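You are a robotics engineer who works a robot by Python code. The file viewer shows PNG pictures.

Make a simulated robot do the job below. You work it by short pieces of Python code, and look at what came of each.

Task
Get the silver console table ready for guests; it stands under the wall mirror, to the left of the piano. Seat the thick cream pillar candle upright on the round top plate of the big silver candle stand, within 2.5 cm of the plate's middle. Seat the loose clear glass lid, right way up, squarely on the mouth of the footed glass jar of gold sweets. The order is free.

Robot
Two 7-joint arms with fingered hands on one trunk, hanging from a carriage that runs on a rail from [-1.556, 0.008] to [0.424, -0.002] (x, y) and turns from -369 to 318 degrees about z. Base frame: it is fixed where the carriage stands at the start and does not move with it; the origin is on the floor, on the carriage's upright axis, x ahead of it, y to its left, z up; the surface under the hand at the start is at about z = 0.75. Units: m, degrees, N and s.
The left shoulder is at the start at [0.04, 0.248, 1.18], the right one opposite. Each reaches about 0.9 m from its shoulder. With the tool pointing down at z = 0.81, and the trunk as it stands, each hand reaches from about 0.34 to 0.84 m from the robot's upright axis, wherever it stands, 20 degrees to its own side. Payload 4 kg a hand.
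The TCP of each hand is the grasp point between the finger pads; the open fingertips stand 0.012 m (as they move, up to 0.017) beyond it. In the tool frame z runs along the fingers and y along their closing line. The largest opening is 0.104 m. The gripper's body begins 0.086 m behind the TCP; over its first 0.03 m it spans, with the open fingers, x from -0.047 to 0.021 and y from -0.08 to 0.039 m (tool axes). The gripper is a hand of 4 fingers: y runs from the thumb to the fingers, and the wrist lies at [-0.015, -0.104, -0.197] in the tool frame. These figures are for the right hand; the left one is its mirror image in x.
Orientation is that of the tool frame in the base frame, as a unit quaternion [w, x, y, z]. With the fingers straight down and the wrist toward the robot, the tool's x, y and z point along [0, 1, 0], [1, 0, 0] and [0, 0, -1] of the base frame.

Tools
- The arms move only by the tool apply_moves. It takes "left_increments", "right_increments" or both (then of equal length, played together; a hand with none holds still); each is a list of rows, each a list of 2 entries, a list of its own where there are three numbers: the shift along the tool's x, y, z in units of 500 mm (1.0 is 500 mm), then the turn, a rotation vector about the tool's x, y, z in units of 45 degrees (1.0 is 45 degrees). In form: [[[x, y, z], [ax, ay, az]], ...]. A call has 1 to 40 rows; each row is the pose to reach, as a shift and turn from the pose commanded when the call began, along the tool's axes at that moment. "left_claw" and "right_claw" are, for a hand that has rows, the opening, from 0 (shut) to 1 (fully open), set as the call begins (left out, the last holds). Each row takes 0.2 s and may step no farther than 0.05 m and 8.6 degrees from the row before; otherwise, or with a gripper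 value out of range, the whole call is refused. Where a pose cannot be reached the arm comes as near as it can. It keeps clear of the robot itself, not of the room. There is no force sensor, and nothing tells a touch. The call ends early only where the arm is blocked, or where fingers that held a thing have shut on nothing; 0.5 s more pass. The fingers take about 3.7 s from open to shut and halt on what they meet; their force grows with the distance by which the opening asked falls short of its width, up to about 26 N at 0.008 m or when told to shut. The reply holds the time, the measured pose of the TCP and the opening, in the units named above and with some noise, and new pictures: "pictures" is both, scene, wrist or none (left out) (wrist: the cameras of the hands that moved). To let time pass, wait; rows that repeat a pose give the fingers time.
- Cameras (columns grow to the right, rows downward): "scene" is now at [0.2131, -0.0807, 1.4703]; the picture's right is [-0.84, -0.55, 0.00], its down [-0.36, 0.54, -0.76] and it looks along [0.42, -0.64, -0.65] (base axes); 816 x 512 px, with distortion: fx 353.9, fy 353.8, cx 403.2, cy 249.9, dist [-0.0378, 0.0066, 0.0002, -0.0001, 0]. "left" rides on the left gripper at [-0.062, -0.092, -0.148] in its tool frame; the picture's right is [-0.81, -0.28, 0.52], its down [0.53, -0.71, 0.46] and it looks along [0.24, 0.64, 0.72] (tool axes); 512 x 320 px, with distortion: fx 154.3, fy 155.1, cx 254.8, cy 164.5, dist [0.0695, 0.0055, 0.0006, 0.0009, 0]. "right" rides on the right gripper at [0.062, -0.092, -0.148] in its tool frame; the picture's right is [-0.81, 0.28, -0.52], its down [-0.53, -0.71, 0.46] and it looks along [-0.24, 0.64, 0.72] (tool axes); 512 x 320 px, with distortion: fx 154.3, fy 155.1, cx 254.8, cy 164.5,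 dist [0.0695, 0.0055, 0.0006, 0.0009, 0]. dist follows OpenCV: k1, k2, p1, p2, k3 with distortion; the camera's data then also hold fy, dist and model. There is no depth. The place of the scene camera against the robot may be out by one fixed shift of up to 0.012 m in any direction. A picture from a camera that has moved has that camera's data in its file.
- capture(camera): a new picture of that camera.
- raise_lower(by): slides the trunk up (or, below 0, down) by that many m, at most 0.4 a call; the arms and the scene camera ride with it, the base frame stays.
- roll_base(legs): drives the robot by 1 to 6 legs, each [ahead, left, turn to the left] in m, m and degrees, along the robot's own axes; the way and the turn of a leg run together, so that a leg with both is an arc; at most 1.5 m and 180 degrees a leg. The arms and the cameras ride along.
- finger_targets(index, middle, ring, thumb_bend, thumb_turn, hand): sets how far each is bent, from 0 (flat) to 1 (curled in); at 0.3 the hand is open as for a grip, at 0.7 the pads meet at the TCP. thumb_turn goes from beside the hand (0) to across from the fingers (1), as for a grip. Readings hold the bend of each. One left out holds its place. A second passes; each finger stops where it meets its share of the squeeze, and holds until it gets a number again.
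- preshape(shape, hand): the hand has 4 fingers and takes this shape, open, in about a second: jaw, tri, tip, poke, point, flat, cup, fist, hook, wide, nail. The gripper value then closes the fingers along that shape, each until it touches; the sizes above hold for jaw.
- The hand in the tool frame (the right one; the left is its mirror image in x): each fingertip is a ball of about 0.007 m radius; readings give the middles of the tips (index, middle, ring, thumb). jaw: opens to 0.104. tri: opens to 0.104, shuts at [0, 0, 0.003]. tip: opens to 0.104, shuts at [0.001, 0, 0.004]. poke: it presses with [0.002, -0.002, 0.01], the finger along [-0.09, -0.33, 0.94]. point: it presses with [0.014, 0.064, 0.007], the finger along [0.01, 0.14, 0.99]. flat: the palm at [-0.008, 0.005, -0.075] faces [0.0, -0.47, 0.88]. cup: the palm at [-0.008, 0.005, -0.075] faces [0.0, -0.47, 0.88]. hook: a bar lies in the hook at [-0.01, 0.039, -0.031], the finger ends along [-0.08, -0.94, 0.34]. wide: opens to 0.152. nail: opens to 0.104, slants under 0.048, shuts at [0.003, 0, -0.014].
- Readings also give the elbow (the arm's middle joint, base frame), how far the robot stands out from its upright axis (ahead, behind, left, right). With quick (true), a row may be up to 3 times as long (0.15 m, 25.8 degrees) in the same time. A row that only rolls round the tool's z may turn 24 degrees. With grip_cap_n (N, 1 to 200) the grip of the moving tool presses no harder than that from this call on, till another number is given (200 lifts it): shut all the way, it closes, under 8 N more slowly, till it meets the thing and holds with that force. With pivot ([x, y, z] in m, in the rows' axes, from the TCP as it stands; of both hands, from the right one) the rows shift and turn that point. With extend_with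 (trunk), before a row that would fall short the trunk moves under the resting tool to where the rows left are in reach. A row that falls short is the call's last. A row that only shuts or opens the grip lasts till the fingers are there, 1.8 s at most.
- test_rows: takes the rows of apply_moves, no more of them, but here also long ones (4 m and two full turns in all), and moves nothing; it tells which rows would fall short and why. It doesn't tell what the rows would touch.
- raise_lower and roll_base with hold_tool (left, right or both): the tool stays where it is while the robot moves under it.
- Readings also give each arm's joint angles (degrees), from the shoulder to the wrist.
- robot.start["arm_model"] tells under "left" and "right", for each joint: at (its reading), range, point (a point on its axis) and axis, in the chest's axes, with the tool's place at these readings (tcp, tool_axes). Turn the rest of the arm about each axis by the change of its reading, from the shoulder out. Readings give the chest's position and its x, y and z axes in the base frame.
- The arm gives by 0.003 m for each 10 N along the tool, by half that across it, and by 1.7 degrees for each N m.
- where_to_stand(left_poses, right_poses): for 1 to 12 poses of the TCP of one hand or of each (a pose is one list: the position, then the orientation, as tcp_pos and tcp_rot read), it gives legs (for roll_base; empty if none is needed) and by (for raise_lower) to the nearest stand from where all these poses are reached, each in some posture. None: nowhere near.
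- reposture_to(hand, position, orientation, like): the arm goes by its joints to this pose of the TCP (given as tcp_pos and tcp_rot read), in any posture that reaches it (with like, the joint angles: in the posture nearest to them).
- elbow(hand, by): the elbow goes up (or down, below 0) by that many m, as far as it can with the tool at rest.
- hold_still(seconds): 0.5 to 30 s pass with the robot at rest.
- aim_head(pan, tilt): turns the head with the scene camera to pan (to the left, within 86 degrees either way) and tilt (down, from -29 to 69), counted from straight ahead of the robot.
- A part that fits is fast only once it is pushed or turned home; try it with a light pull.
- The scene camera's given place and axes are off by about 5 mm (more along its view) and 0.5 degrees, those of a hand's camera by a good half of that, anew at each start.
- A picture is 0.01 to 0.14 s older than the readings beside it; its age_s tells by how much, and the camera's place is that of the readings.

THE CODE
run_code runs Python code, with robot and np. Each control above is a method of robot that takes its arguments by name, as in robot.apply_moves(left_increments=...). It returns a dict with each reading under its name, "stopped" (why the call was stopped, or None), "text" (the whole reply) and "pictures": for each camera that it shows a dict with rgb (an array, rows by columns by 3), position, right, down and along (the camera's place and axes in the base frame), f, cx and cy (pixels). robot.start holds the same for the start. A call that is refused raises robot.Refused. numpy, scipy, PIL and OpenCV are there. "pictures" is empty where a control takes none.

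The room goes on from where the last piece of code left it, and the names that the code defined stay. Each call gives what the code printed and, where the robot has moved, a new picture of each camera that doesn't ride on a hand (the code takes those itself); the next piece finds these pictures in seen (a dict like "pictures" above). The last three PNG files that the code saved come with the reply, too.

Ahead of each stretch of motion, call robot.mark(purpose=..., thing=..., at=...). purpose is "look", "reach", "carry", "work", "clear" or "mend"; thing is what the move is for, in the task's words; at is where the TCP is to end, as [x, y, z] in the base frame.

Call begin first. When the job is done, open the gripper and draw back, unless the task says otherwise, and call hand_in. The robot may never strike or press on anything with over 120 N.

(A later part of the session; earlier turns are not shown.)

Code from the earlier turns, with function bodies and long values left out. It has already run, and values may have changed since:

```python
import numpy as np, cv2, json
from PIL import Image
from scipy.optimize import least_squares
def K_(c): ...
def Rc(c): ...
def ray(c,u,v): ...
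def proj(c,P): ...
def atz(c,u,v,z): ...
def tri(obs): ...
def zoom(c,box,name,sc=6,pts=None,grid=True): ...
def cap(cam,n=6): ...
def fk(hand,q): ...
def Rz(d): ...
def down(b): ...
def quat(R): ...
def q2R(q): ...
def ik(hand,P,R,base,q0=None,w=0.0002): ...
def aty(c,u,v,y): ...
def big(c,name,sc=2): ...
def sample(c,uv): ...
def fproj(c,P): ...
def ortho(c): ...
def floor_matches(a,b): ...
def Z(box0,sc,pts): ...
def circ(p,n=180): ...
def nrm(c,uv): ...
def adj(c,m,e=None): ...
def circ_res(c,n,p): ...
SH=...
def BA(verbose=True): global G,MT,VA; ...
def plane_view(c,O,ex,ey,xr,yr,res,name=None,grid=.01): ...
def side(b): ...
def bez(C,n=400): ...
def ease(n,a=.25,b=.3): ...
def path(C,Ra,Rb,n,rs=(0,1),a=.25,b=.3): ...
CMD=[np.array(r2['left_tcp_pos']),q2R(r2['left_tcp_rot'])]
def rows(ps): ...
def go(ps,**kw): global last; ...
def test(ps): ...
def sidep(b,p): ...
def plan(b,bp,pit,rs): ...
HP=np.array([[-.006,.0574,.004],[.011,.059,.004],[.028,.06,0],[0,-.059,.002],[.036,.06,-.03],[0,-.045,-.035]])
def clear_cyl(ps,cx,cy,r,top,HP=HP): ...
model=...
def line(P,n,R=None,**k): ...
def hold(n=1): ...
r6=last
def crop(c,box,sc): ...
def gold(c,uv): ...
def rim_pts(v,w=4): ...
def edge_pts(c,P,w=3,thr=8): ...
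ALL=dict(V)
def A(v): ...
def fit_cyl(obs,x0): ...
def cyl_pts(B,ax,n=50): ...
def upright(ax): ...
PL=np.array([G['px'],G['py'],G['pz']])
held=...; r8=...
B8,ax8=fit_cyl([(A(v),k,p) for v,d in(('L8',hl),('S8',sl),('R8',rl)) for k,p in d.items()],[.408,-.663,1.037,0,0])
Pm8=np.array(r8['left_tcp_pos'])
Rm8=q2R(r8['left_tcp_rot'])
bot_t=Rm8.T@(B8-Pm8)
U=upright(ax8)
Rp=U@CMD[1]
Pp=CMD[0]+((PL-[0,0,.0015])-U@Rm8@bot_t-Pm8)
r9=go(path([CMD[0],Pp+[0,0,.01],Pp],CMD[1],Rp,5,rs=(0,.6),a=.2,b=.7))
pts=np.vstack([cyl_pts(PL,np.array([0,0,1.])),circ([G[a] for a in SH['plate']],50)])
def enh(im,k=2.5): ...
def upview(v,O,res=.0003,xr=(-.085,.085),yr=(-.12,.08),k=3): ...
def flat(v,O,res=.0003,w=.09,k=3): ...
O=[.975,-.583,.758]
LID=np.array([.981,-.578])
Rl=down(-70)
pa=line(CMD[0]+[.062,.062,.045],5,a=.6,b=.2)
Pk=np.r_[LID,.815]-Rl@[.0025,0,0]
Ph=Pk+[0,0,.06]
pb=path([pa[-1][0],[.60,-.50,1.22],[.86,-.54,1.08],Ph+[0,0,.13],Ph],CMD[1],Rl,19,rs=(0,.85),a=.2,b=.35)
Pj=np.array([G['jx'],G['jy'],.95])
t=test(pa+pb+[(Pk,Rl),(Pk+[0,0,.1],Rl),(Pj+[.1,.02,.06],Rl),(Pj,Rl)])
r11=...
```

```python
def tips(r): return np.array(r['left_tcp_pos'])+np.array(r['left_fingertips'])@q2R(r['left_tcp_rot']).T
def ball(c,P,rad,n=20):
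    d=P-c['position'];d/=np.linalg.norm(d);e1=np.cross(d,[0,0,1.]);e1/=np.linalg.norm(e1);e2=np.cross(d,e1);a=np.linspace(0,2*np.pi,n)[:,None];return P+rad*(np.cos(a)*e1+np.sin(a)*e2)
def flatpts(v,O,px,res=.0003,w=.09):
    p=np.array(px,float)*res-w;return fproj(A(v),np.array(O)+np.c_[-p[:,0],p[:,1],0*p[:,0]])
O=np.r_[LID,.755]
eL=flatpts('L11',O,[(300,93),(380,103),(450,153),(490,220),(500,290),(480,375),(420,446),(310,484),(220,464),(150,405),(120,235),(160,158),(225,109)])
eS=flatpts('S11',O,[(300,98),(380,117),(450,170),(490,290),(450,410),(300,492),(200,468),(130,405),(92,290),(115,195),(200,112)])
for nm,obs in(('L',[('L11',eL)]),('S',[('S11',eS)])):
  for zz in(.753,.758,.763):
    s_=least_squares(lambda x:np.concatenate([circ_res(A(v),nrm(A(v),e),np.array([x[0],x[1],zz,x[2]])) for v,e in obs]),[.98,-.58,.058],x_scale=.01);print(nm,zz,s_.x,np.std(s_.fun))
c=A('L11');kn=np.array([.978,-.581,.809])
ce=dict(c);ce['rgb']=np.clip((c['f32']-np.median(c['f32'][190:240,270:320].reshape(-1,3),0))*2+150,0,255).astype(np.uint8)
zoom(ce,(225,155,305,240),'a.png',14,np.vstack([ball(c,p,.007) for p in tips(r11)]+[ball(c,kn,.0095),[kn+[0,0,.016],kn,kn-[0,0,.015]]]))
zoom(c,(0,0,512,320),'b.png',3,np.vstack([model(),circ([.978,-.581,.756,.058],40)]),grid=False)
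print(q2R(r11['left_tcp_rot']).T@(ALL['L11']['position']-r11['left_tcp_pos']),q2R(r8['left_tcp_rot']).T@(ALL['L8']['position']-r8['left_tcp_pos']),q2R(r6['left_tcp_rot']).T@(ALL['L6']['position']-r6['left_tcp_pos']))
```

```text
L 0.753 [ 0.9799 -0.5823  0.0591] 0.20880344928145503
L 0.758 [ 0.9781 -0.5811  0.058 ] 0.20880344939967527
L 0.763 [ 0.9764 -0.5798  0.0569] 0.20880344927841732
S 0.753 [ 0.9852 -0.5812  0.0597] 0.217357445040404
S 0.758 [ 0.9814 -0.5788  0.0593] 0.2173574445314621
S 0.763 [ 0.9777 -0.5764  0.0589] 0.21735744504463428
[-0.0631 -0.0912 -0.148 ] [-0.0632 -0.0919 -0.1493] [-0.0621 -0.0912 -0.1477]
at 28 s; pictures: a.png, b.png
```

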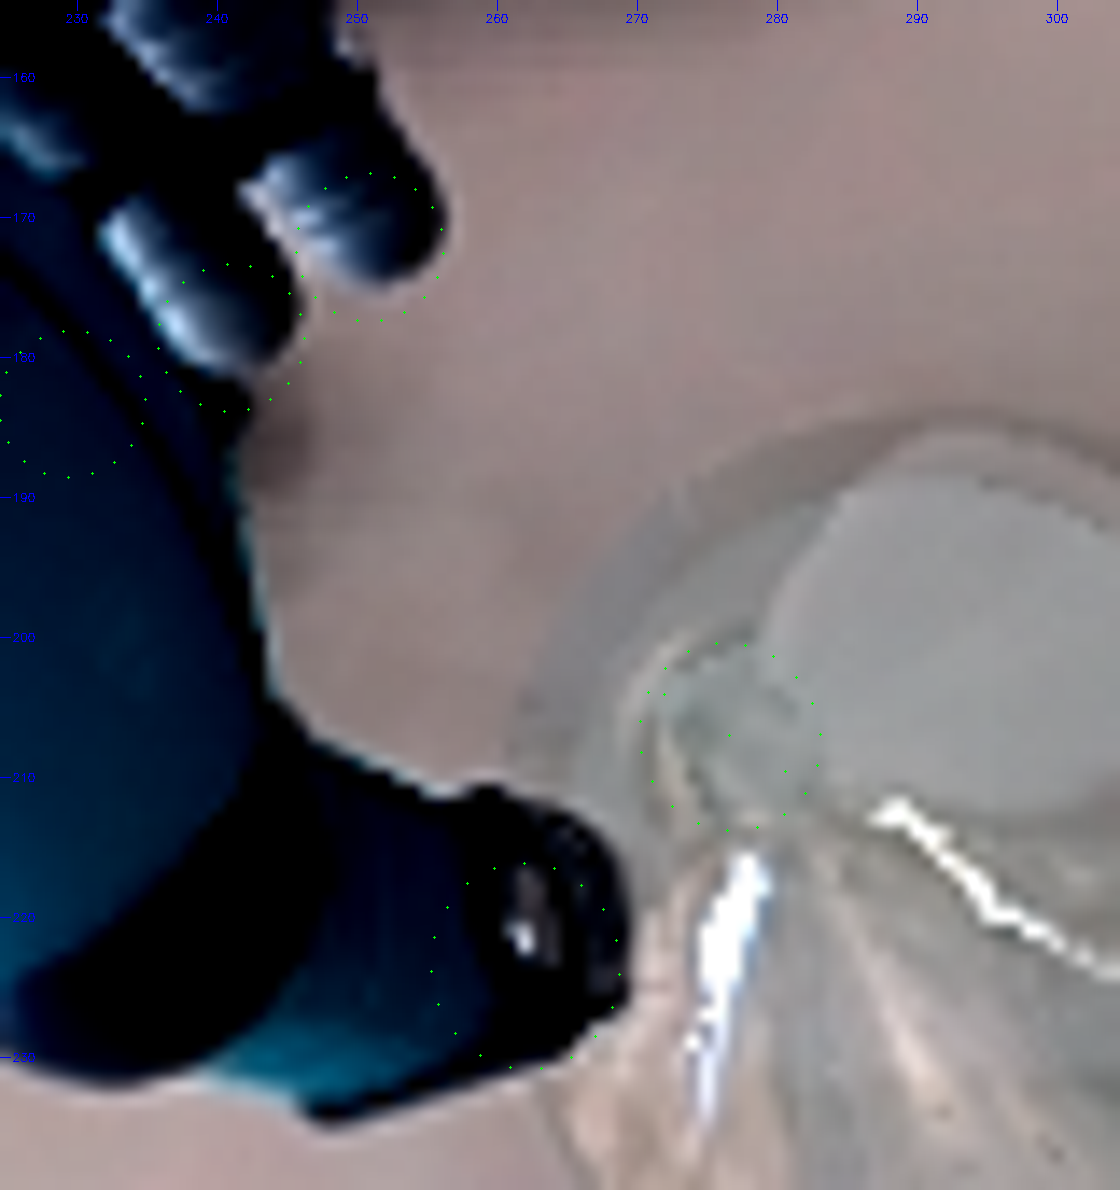

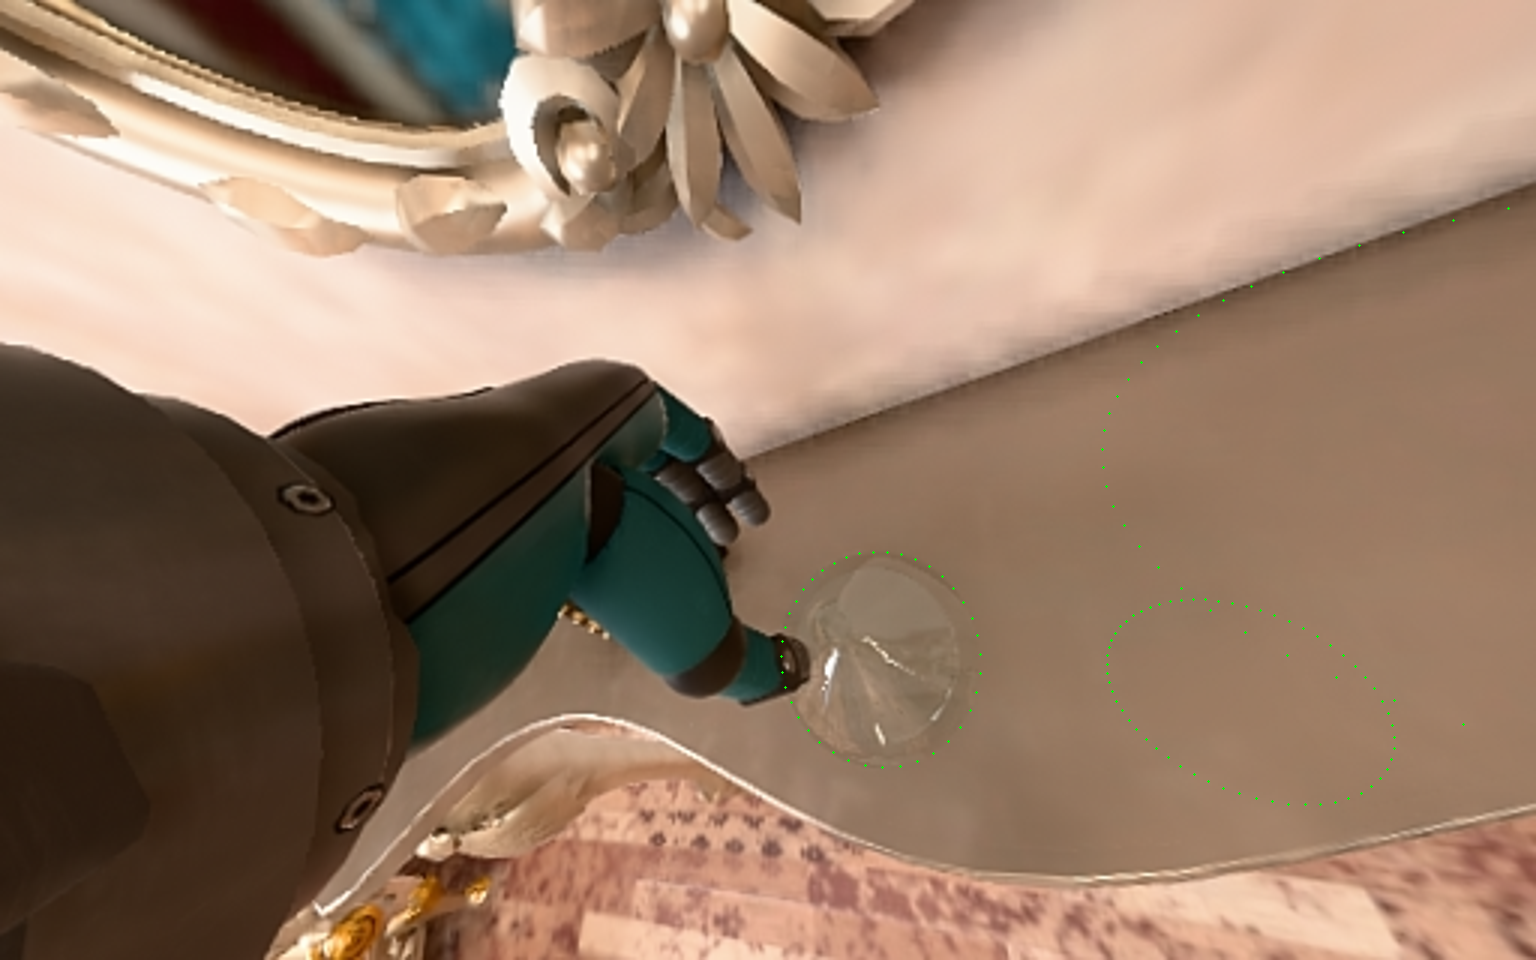

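```python
LID=np.array([.979,-.5795]);Pk=np.r_[LID,.809]-Rl@[.0025,0,0]
robot.mark(purpose='reach',thing='clear glass lid',at=Pk.round(4).tolist())
r12=go(line(Pk-[0,0,.0005],5,a=.25,b=.6),left_claw=.37)
ALL['L12']=cap('left',10);ALL['S12']=cap('scene',10)
def ez(v,box,name,sc,pts=None,k=2,ref=None):
    c=dict(A(v));x0,y0,x1,y1=ref or box;m=np.median(c['f32'][y0:y1,x0:x1].reshape(-1,3),0)
    d=c['f32']-m;c['rgb']=np.clip(140+.6*d+45*np.tanh(d*k/45),0,255).astype(np.uint8);zoom(c,box,name,sc,pts)
c=A('L12');kn=np.r_[LID,.809]
ez('L12',(220,150,335,260),'a.png',10,np.vstack([ball(c,p,.007) for p in tips(r12)]+[ball(c,kn,.0095),circ([*LID,.758,.058],40)]),ref=(265,180,310,230))
c=A('S12')
ez('S12',(235,240,305,310),'b.png',14,np.vstack([ball(c,p,.007) for p in tips(r12)]+[ball(c,kn,.0095),circ([*LID,.758,.058],40)]),ref=(260,275,290,300))
```

```text
rows 5 max step 0.0189 0.0
stopped None t 29.7 pos [0.9768, -0.58, 0.8089] err [0.1492 0.3551 0.4   ] rot err [ 0.     -0.      0.0359]
left_opening 0.0365
left_bend [0.55, 0.55, 0.55, 0.56, 1.0]
left_fingertips [[-0.0065, 0.0267, 0.0042], [0.0108, 0.0264, 0.0035], [0.0278, 0.0274, 0.0], [0.0002, -0.0266, 0.0032]]
left_joint angles [66.6, 67.1, -85.6, 78.5, 58.9, -40.6, 42.7]
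left_elbow [0.9678, -0.1404, 1.119]
chest position [0.42, -0.0017, 1.1811]
: [19.9, 48.0]
at 30 s; pictures: scene, a.png, b.png
```

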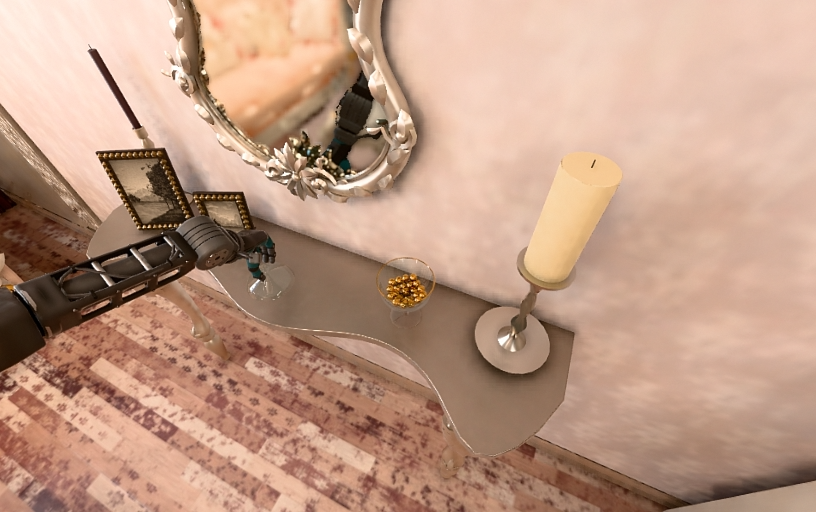

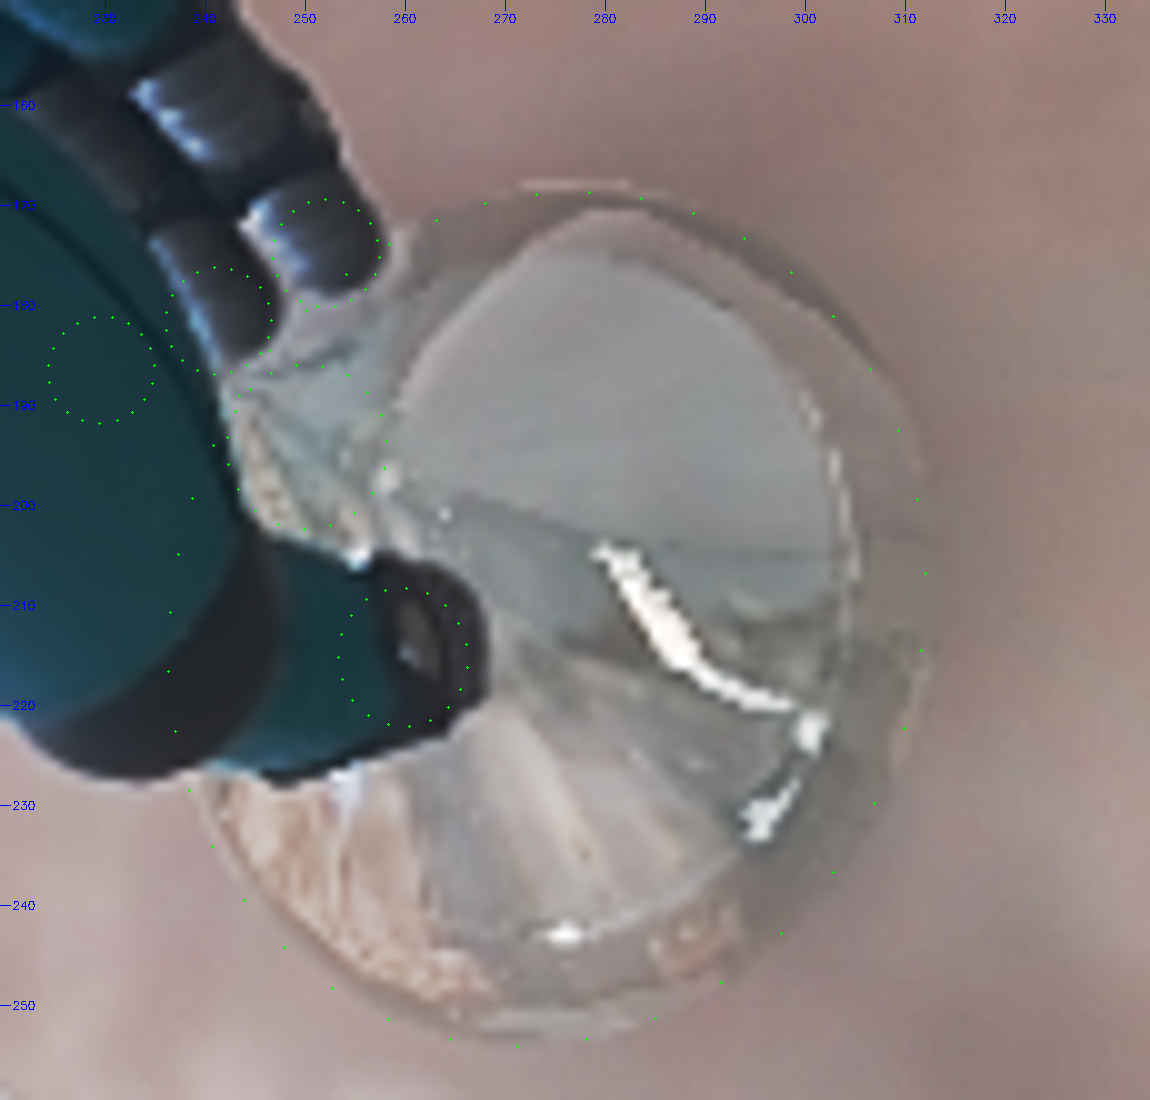

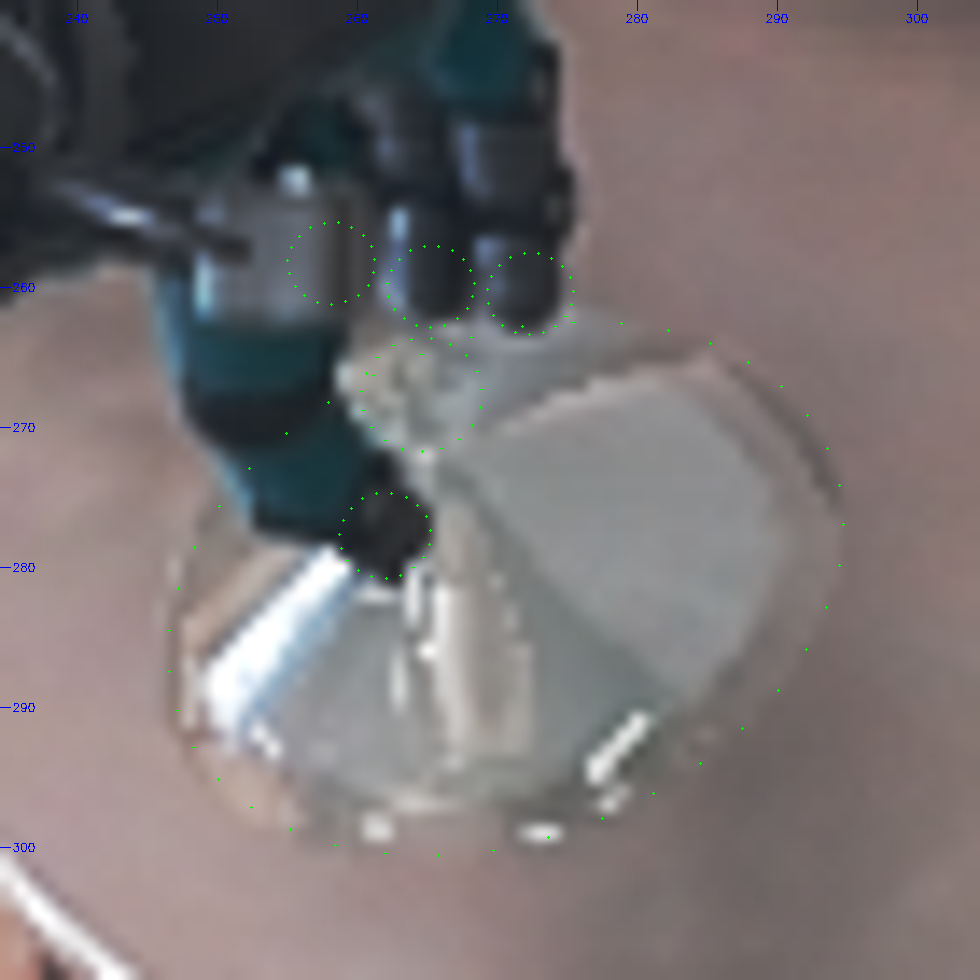

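```python
r13=go(hold(1),left_claw=0.0,grip_cap_n=10)
ALL['L13']=cap('left',10);ALL['S13']=cap('scene',10)
def lidviews(n,r,ring):
    c=A('L'+n);ez('L'+n,(220,150,335,265),'a.png',9,np.vstack([ball(c,p,.007) for p in tips(r)]+[ring]),ref=(265,180,310,230))
    c=A('S'+n);u,v=fproj(c,ring.mean(0)).astype(int);ez('S'+n,(u-40,v-45,u+40,v+35),'b.png',12,np.vstack([ball(c,p,.007) for p in tips(r)]+[ring]),ref=(u-15,v-10,u+15,v+15))
lidviews('13',r13,circ([*LID,.758,.058],40))
```

```text
rows 1 max step 0 0
stopped None t 31.3 pos [0.9768, -0.5799, 0.8088] err [0.1492 0.4551 0.3   ] rot err [ 0.0398 -0.2256  0.1487]
left_opening 0.0134
left_bend [0.67, 0.65, 0.7, 0.63, 1.0]
left_fingertips [[-0.006, 0.0112, 0.0043], [0.0107, 0.0149, 0.0039], [0.0282, 0.0062, 0.0003], [0.0007, -0.0149, 0.0015]]
left_joint angles [66.6, 67.1, -85.6, 78.5, 58.8, -40.6, 42.7]
left_elbow [0.9678, -0.1404, 1.119]
chest position [0.42, -0.0017, 1.1811]
: [19.9, 48.0]
at 31 s; pictures: scene, a.png, b.png
```

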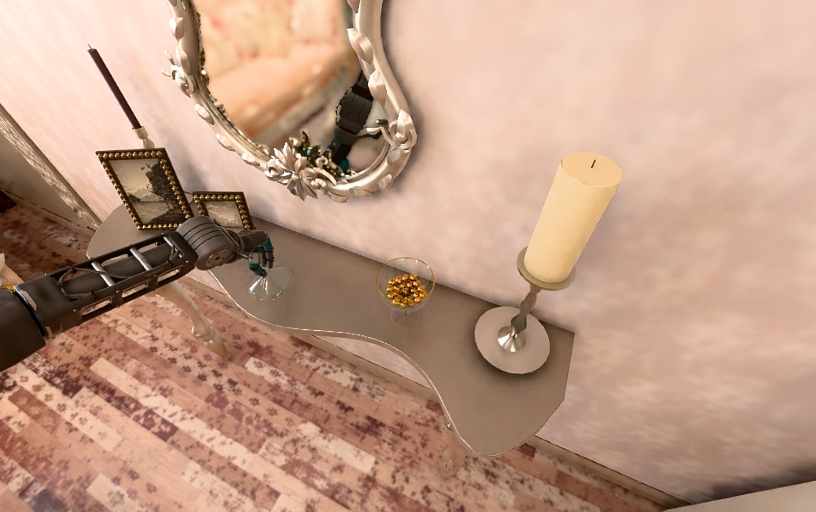

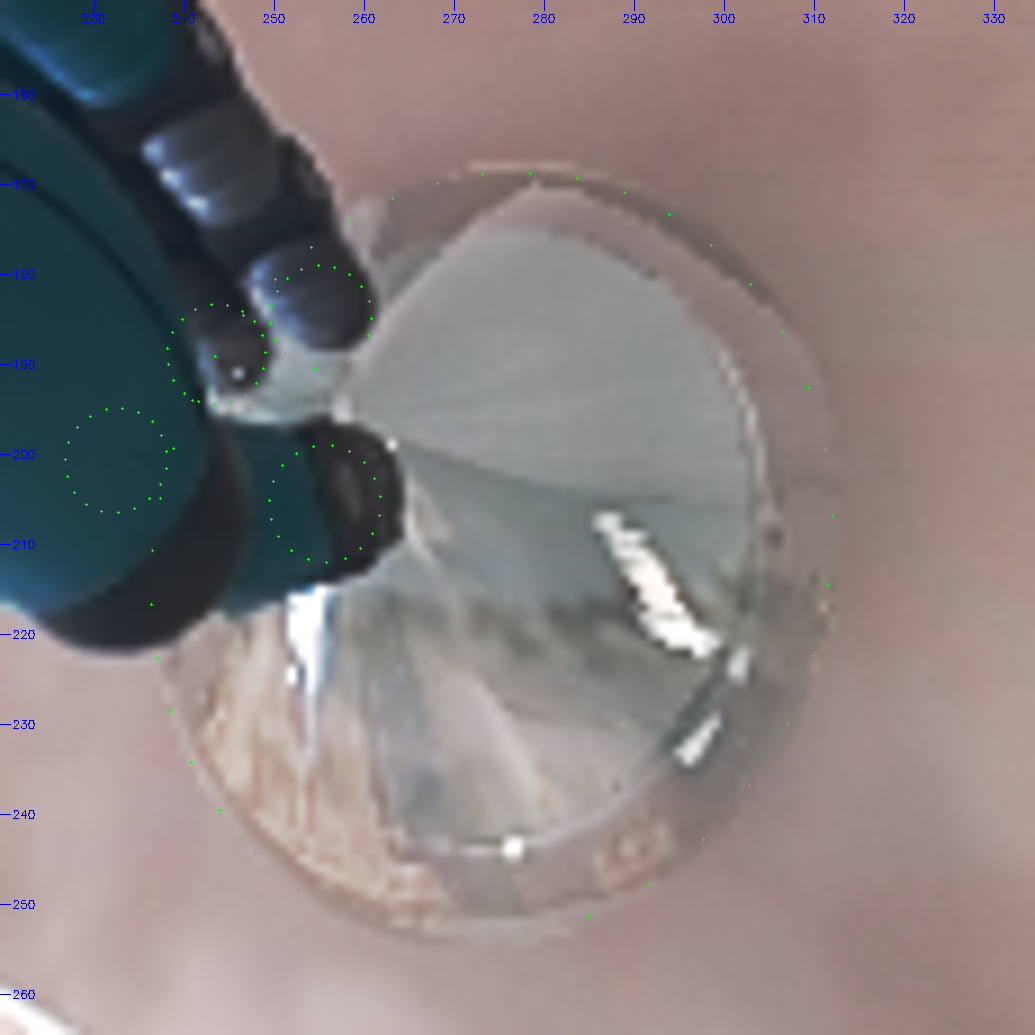

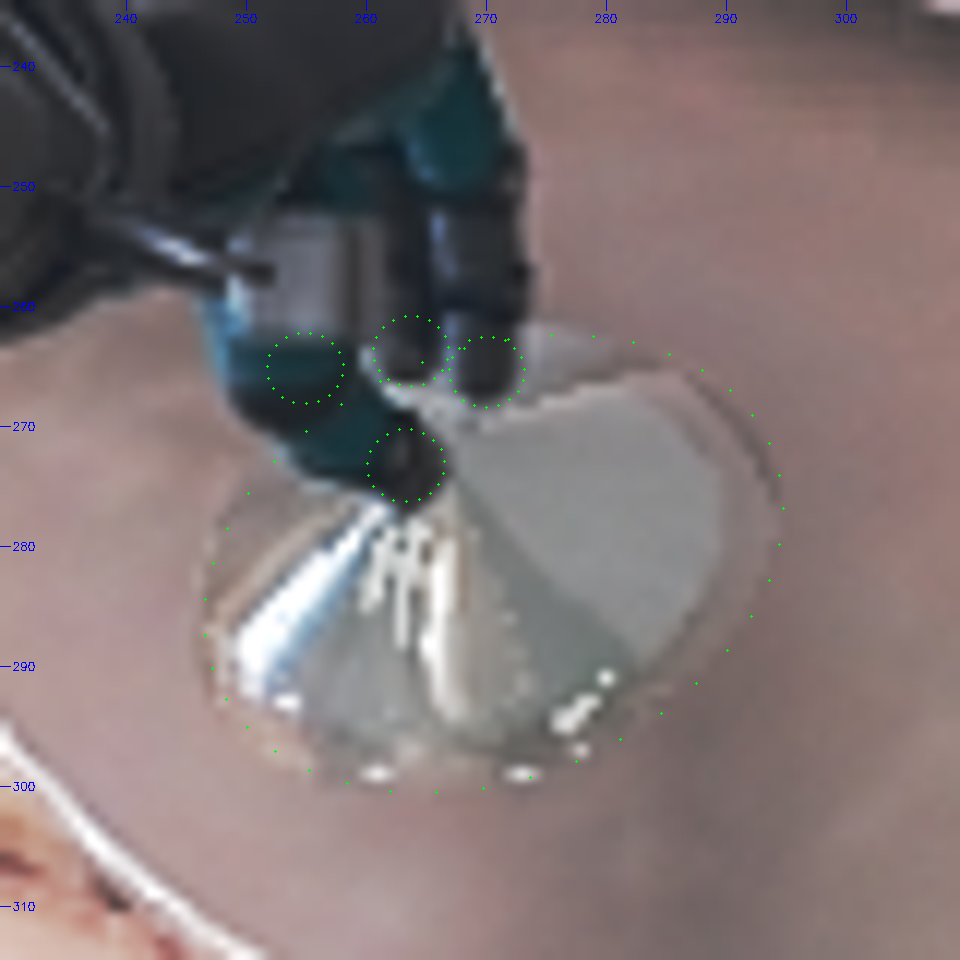

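```python
JAR=np.array([G['jx'],G['jy'],G['jz']])
Pj=Pk+JAR-np.r_[LID,G['tz']]
robot.mark(purpose='carry',thing='clear glass lid',at=Pj.round(4).tolist())
r14=go(line(CMD[0]+[0,0,.035],4,a=.8,b=.2))
ALL['L14']=cap('left',10);ALL['S14']=cap('scene',10)
lidviews('14',r14,circ([*LID,.758,.058],40)+np.array(r14['left_tcp_pos'])-r13['left_tcp_pos'])
```

```text
rows 4 max step 0.0123 0.0
stopped None t 32.6 pos [0.9758, -0.5784, 0.8451] err [-0.8508  1.9551  1.6   ] rot err [ 0.0398 -0.2256  0.1487]
left_opening 0.0096
left_bend [0.71, 0.67, 0.71, 0.66, 1.0]
left_fingertips [[-0.0063, 0.006, 0.0029], [0.0114, 0.012, 0.0041], [0.0281, 0.0053, -0.0003], [-0.0004, -0.0108, 0.0019]]
left_joint angles [71.5, 69.5, -86.9, 81.8, 61.1, -44.2, 41.5]
left_elbow [0.9741, -0.1322, 1.1372]
chest position [0.4192, -0.0004, 1.1788]
: [19.9, 48.0]
at 33 s; pictures: scene, a.png, b.png
```

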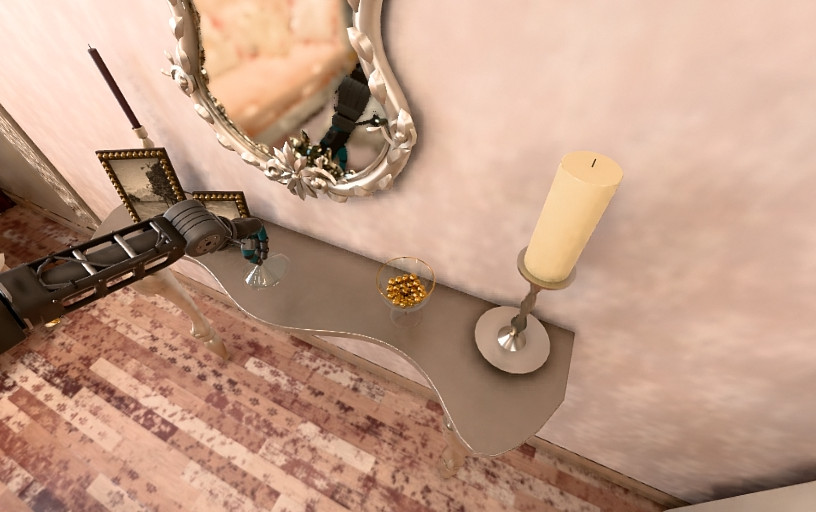

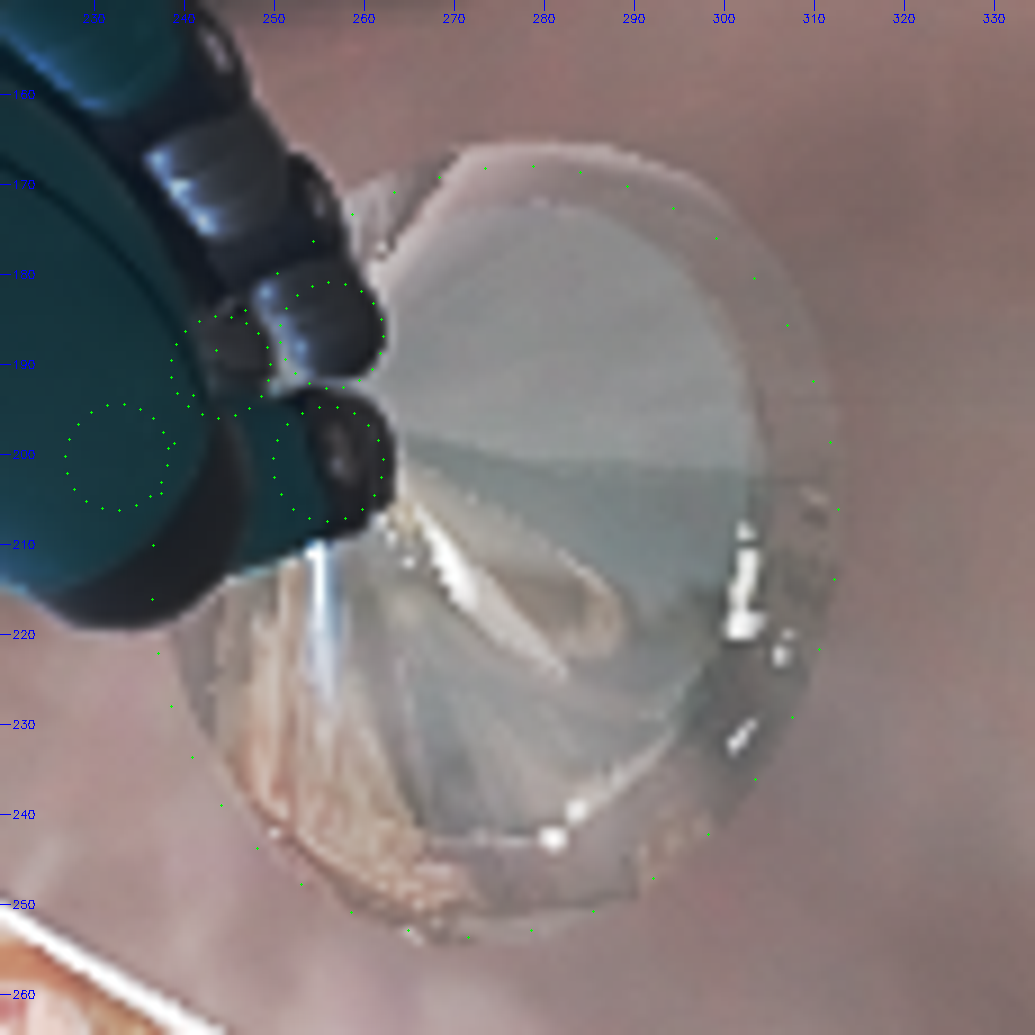

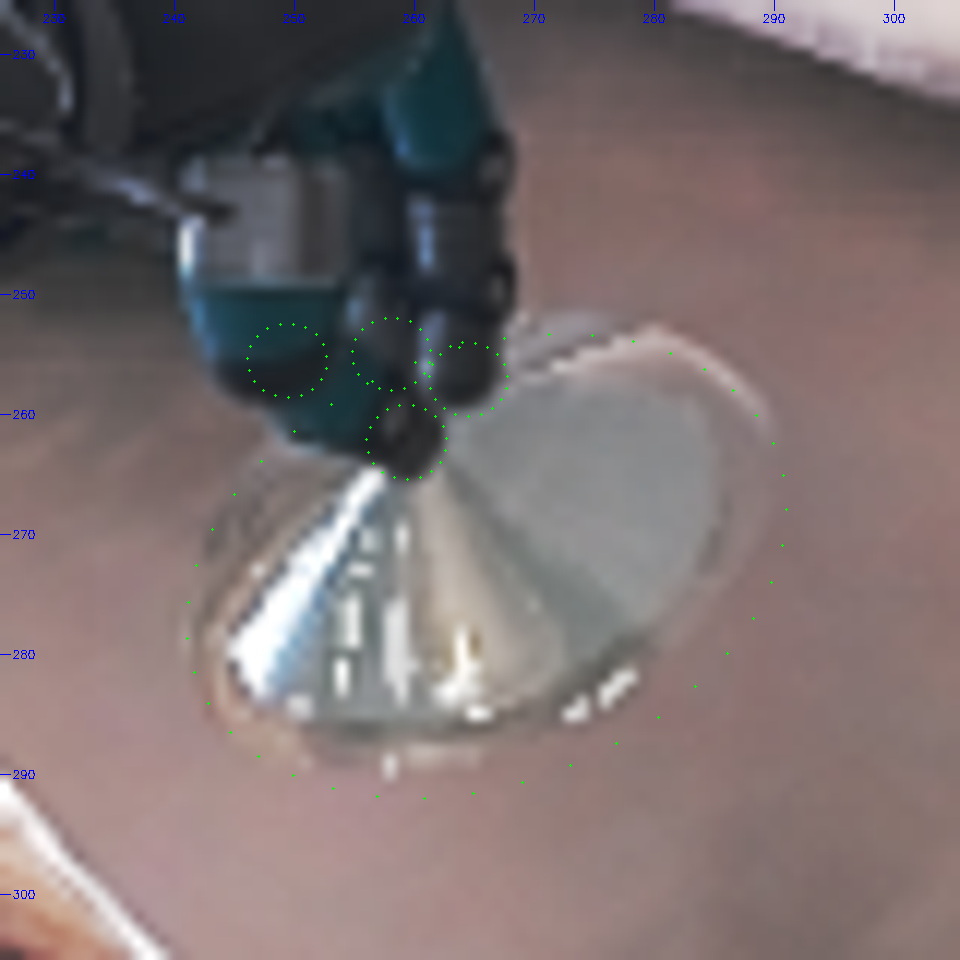

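```python
def frame(ax):
    e1=np.cross([0,1,0],ax);e1/=np.linalg.norm(e1);return np.array([e1,np.cross(ax,e1),ax])
def fit_ring(obs,x0,r=None,neck=None):
    N=[nrm(c,p) for c,p,_ in obs]
    def f(x):
        ax=np.array([x[3],x[4],1.]);ax/=np.linalg.norm(ax);M=frame(ax)
        o=[circ_res({'R':c['R']@M.T,'position':M@(c['position']-x[:3]),'f':c['f']},n,np.array([0,0,0,rr])) for (c,p,rr),n in zip(obs,N)]
        if neck is not None: o.append((M@(neck-x[:3]))[:2]/.002)
        return np.concatenate(o)
    s_=least_squares(f,x0,loss='soft_l1',f_scale=.5,x_scale=.01);x=s_.x;ax=np.array([x[3],x[4],1.]);ax/=np.linalg.norm(ax)
    print('centre',x[:3],'axis',ax,'tilt',np.degrees(np.arccos(ax[2])).round(2),'rms',np.sqrt(np.mean(s_.fun**2)).round(2), '' if neck is None else frame(ax)@(neck-x[:3]))
    return x[:3],ax
e13=Z((220,150),9,[(430,180),(520,163),(620,172),(720,235),(790,312),(828,405),(836,520),(822,650),(785,735),(690,846),(590,913),(480,940),(370,918),(280,865),(205,778),(166,680)])
e14=Z((220,150),9,[(400,178),(470,149),(550,143),(630,153),(710,190),(775,262),(822,355),(837,450),(828,570),(808,680),(750,778),(640,893),(560,926),(440,941),(350,906),(270,838),(200,740),(170,650)])
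def sbox(v,ring): 
    u,v=fproj(A(v),ring.mean(0)).astype(int);return (u-40,v-45)
ring0=circ([*LID,.758,.058],40)
s13=Z(sbox('S13',ring0),12,[(560,325),(670,350),(745,420),(778,510),(740,615),(650,712),(520,783),(380,790),(270,750),(205,660),(203,570)])
s14=Z(sbox('S14',ring0+np.array(r14['left_tcp_pos'])-r13['left_tcp_pos']),12,[(580,313),(665,326),(740,378),(775,440),(772,530),(710,630),(600,715),(450,768),(320,765),(230,720),(192,640),(205,540)])
def neck(r):
    T=np.array(r['left_fingertips'])[[0,1,3]];c=np.linalg.solve(2*(T[1:,:2]-T[0,:2]),(T[1:,:2]**2).sum(1)-(T[0,:2]**2).sum());print('neck tool',c,np.linalg.norm(T[0,:2]-c))
    return np.array(r['left_tcp_pos'])+q2R(r['left_tcp_rot'])@np.r_[c,T[:,2].mean()]
for n,r,e,ss in(('13',r13,e13,s13),('14',r14,e14,s14)):
    x0=[*(np.array(r['left_tcp_pos'])-[0,0,.05]),0,0];print(n,r['left_tcp_pos'])
    fit_ring([(A('L'+n),e,.0585)],x0);fit_ring([(A('S'+n),ss,.0585)],x0)
    C14,a14=fit_ring([(A('L'+n),e,.0585),(A('S'+n),ss,.0585)],x0,neck=neck(r))
```

```text
13 [0.9768, -0.5799, 0.8088]
centre [ 0.9775 -0.5804  0.7592] axis [ 0.0222 -0.0186  0.9996] tilt 1.66 rms 0.25 
centre [ 0.9888 -0.5844  0.7481] axis [-0.0234  0.0371  0.999 ] tilt 2.51 rms 0.2 
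neck tool [0.0052 0.0002] 0.015725240663940626
centre [ 0.9781 -0.5799  0.7593] axis [0.036  0.0153 0.9992] tilt 2.24 rms 0.57 [0.002  0.001  0.0464]
14 [0.9758, -0.5784, 0.8451]
centre [ 0.9745 -0.578   0.8002] axis [ 0.1202 -0.011   0.9927] tilt 6.93 rms 0.42 
centre [ 0.9829 -0.5825  0.7937] axis [0.0636 0.0164 0.9978] tilt 3.77 rms 0.13 
neck tool [0.0054 0.0007] 0.012837040461616791
centre [ 0.9745 -0.5777  0.8013] axis [ 0.1246 -0.0059  0.9922] tilt 7.16 rms 0.53 [0.0014 0.0007 0.0414]
at 33 s; pictures: none, as the robot has not moved
```

```python
a14c=np.array([.105,-.008,1]);a14c/=np.linalg.norm(a14c)
Pm=np.array(r14['left_tcp_pos']);Rm=q2R(r14['left_tcp_rot']);C_t=Rm.T@(C14-Pm);a_t=Rm.T@a14c
Rj=upright(CMD[1]@a_t)@CMD[1];Pj=JAR+[0,0,.009]-Rj@C_t;print(Pj)
pc=path([CMD[0],CMD[0]+[0,0,.11],[.80,-.59,1.0],Pj+[.025,.008,.065],Pj+[0,0,.016]],CMD[1],Rj,15,rs=(0,.5),a=.3,b=.45)
for P,R in pc: print((P+R@C_t-JAR).round(3),end=' ')
t=test(pc+[(Pj,Rj)]);print(t['text'])
if t['text'].startswith('every'):
    robot.mark(purpose='carry',thing='clear glass lid',at=Pj.round(4).tolist())
    r15=go(pc)
    for k,cm in(('L','left'),('S','scene'),('R','right')): ALL[k+'15']=cap(cm,10)
    def ringof(r,n=40):
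        R=q2R(r['left_tcp_rot']);return circ([0,0,0,.0585],n)@frame(R@a_t)+np.array(r['left_tcp_pos'])+R@C_t
    RIM=circ([G[a] for a in SH['rim']],24)
    ez('L15',(220,150,335,265),'a.png',10,np.vstack([ringof(r15),RIM]),k=1.2)
    ez('S15',(365,230,450,320),'b.png',12,np.vstack([ringof(r15),RIM]),k=1.2)
    ez('R15',(0,0,70,60),'c.png',14,np.vstack([ringof(r15),RIM]),k=1.2)
```

```text
[ 0.6385 -0.6347  0.9376]
[ 0.333  0.055 -0.079] [ 0.33   0.054 -0.06 ] [ 0.318  0.053 -0.034] [ 0.295  0.051 -0.008] [0.265 0.048 0.014] [0.231 0.044 0.03 ] [0.196 0.039 0.042] [0.16  0.034 0.05 ] [0.123 0.028 0.055] [0.087 0.021 0.057] [0.055 0.014 0.054] [0.029 0.008 0.047] [0.011 0.003 0.038] [0.002 0.001 0.029] [0.    0.    0.025] every row is in reach
left fingertips at the last pose, as now bent (base frame): [[0.635, -0.642, 0.934], [0.653, -0.642, 0.935], [0.666, -0.63, 0.941], [0.634, -0.625, 0.935]]
rows 15 max step 0.038 1.14
stopped None t 36.2 pos [0.6377, -0.6351, 0.9547] err [-0.7583 -0.3999  1.1099] rot err [-0.0358  0.2028  0.2991]
left_opening 0.0056
left_bend [0.71, 0.67, 0.71, 0.66, 1.0]
left_fingertips [[-0.006, 0.0038, 0.0047], [0.0122, 0.0106, 0.0039], [0.0281, 0.0026, -0.0006], [0.0003, -0.0109, 0.0026]]
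left_joint angles [82.8, 35.1, -85.4, 91.8, 44.9, -83.6, 72.6]
left_elbow [0.8509, -0.2918, 1.1469]
chest position [0.4192, -0.0005, 1.1792]
: [19.9, 48.0]
at 36 s; pictures: scene, a.png, b.png, c.png
```

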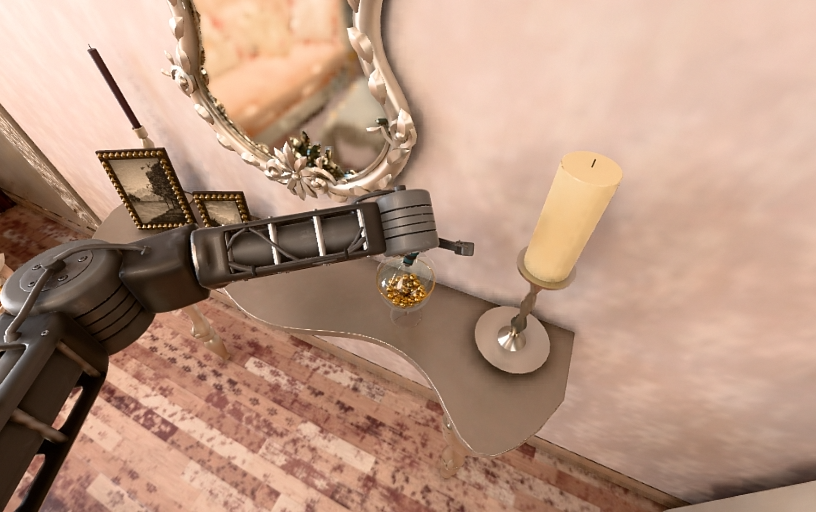

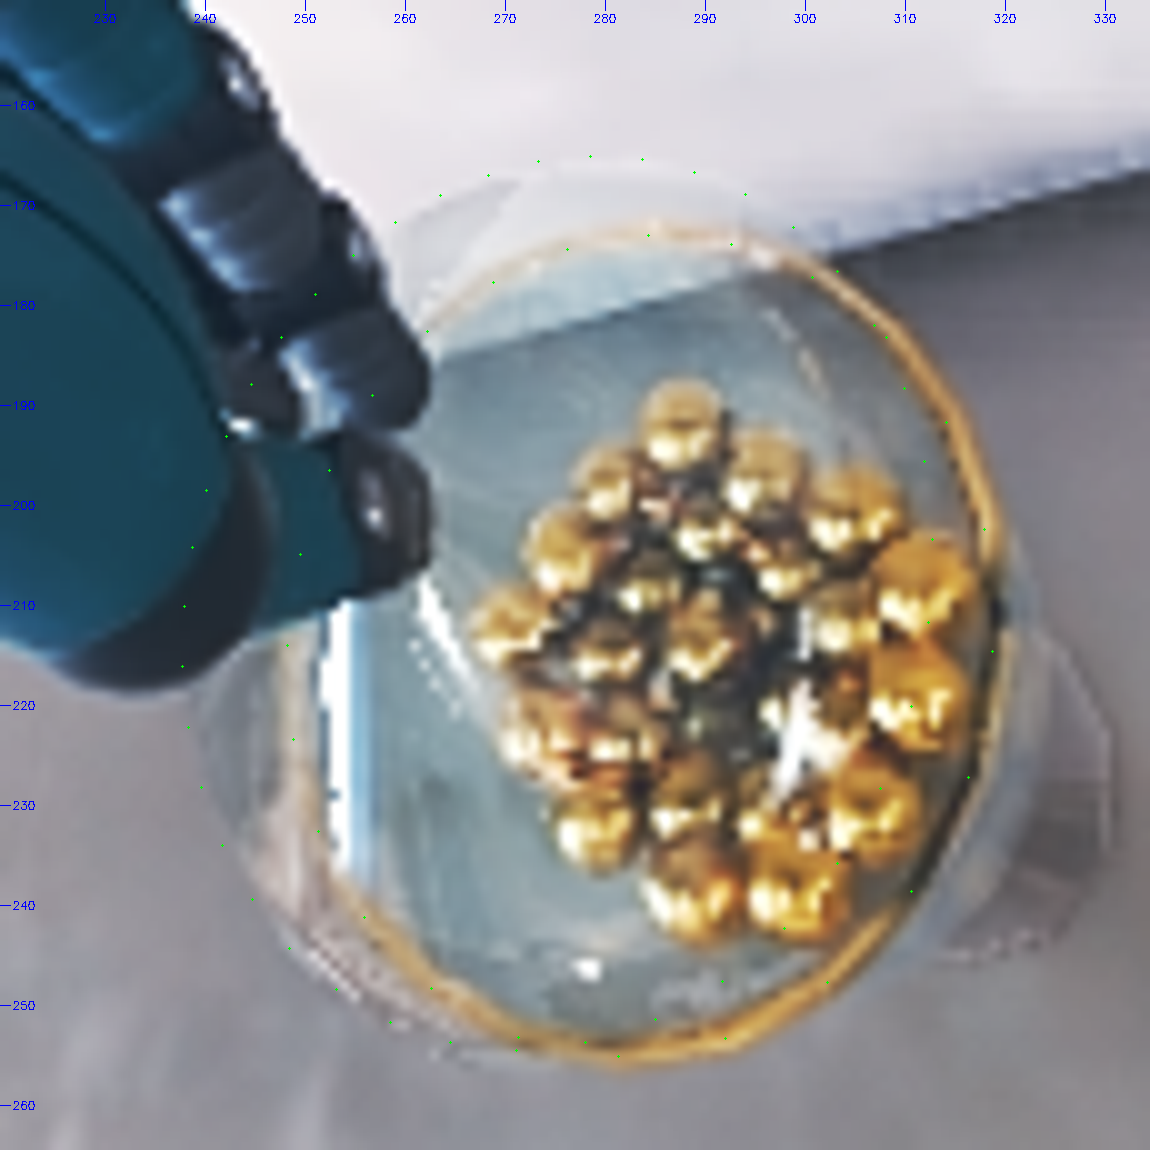

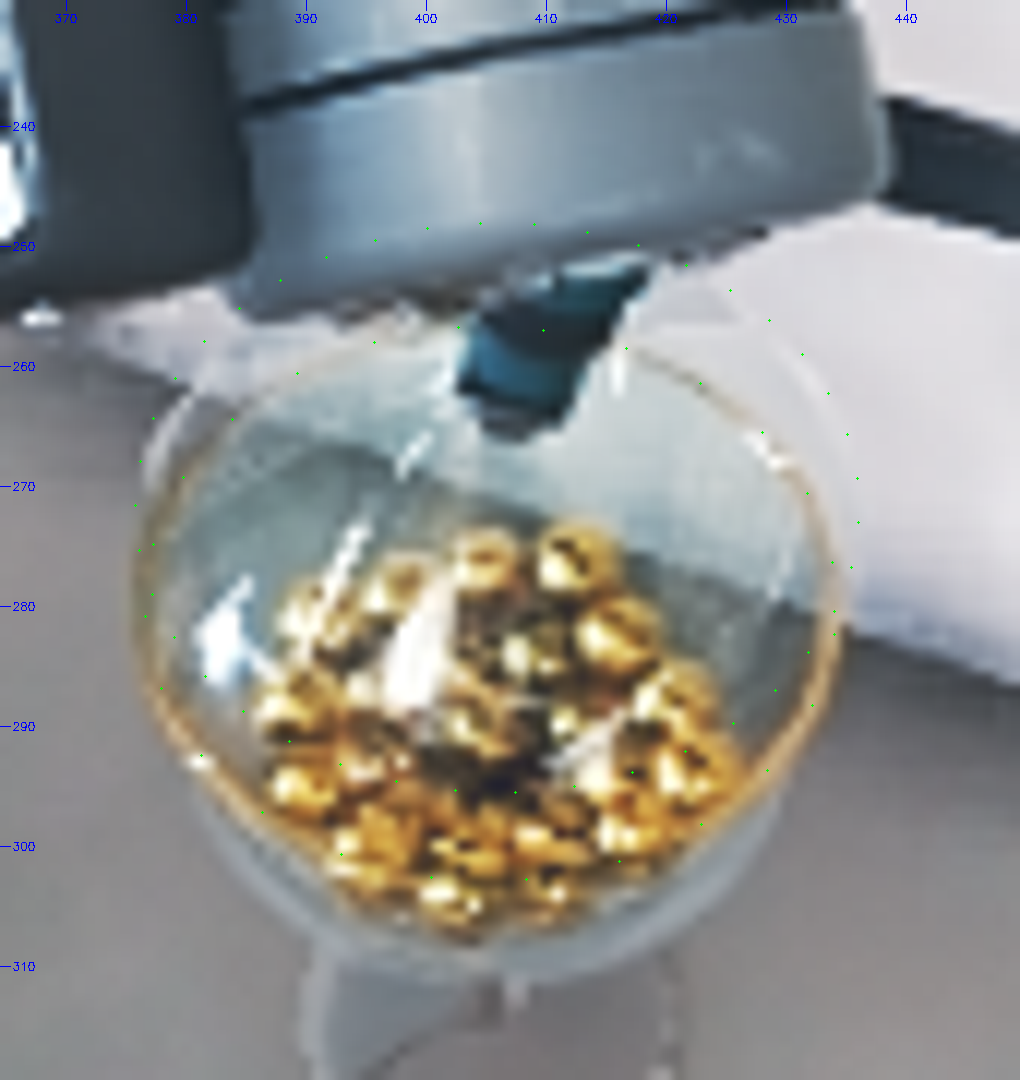

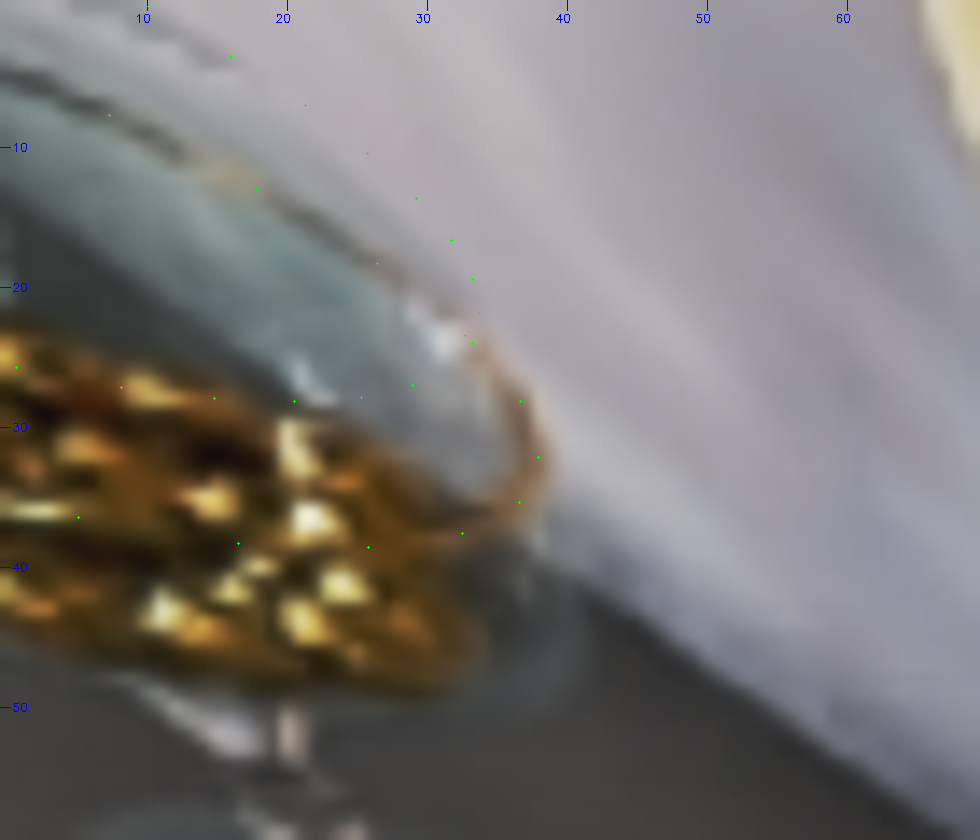

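```python
def diffview(v,w,box,name,sc,k=6,pts=None,refbox=None):
    a=ALL[v]['f32'];b_=ALL[w]['f32'];x0,y0,x1,y1=refbox
    M=np.eye(2,3,dtype=np.float32)
    _,M=cv2.findTransformECC(a[y0:y1,x0:x1,1].copy(),b_[y0:y1,x0:x1,1].copy(),M,cv2.MOTION_TRANSLATION);print(M[:,2])
    b_=cv2.warpAffine(b_,M,a.shape[1::-1],flags=cv2.INTER_CUBIC|cv2.WARP_INVERSE_MAP,borderMode=cv2.BORDER_REPLICATE)
    g=np.median((a[y0:y1,x0:x1]/(b_[y0:y1,x0:x1]+1e-3)).reshape(-1,3),0)
    c=dict(A(v));c['rgb']=np.clip(128+120*np.tanh((a-b_*g)*k/120),0,255).astype(np.uint8);zoom(c,box,name,sc,pts)
diffview('S15','S14',(365,230,450,320),'a.png',12,pts=ringof(r15),refbox=(340,312,560,400))
diffview('R15','R9',(0,0,60,50),'b.png',14,pts=ringof(r15),refbox=(0,55,170,170))
c=dict(A('L15'));g=c['f32'];hp=cv2.GaussianBlur(g,(0,0),.5)-cv2.GaussianBlur(g,(0,0),3);c['rgb']=np.clip(128+120*np.tanh(hp*10/120),0,255).astype(np.uint8)
zoom(c,(220,150,335,265),'c.png',10)
e=rim_pts('L15');print(len(e))
s_=least_squares(lambda x:circ_res(A('L15'),nrm(A('L15'),e),np.r_[x,G['jr']]),JAR,x_scale=.01,loss='soft_l1',f_scale=.4);print(s_.x-JAR,np.std(s_.fun))
```

```text
[0.0283 0.0017]
[0.0839 0.077 ]
27
[-0.0002 -0.0006 -0.0001] 0.9595420656331917
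at 36 s; pictures: a.png, b.png, c.png
```

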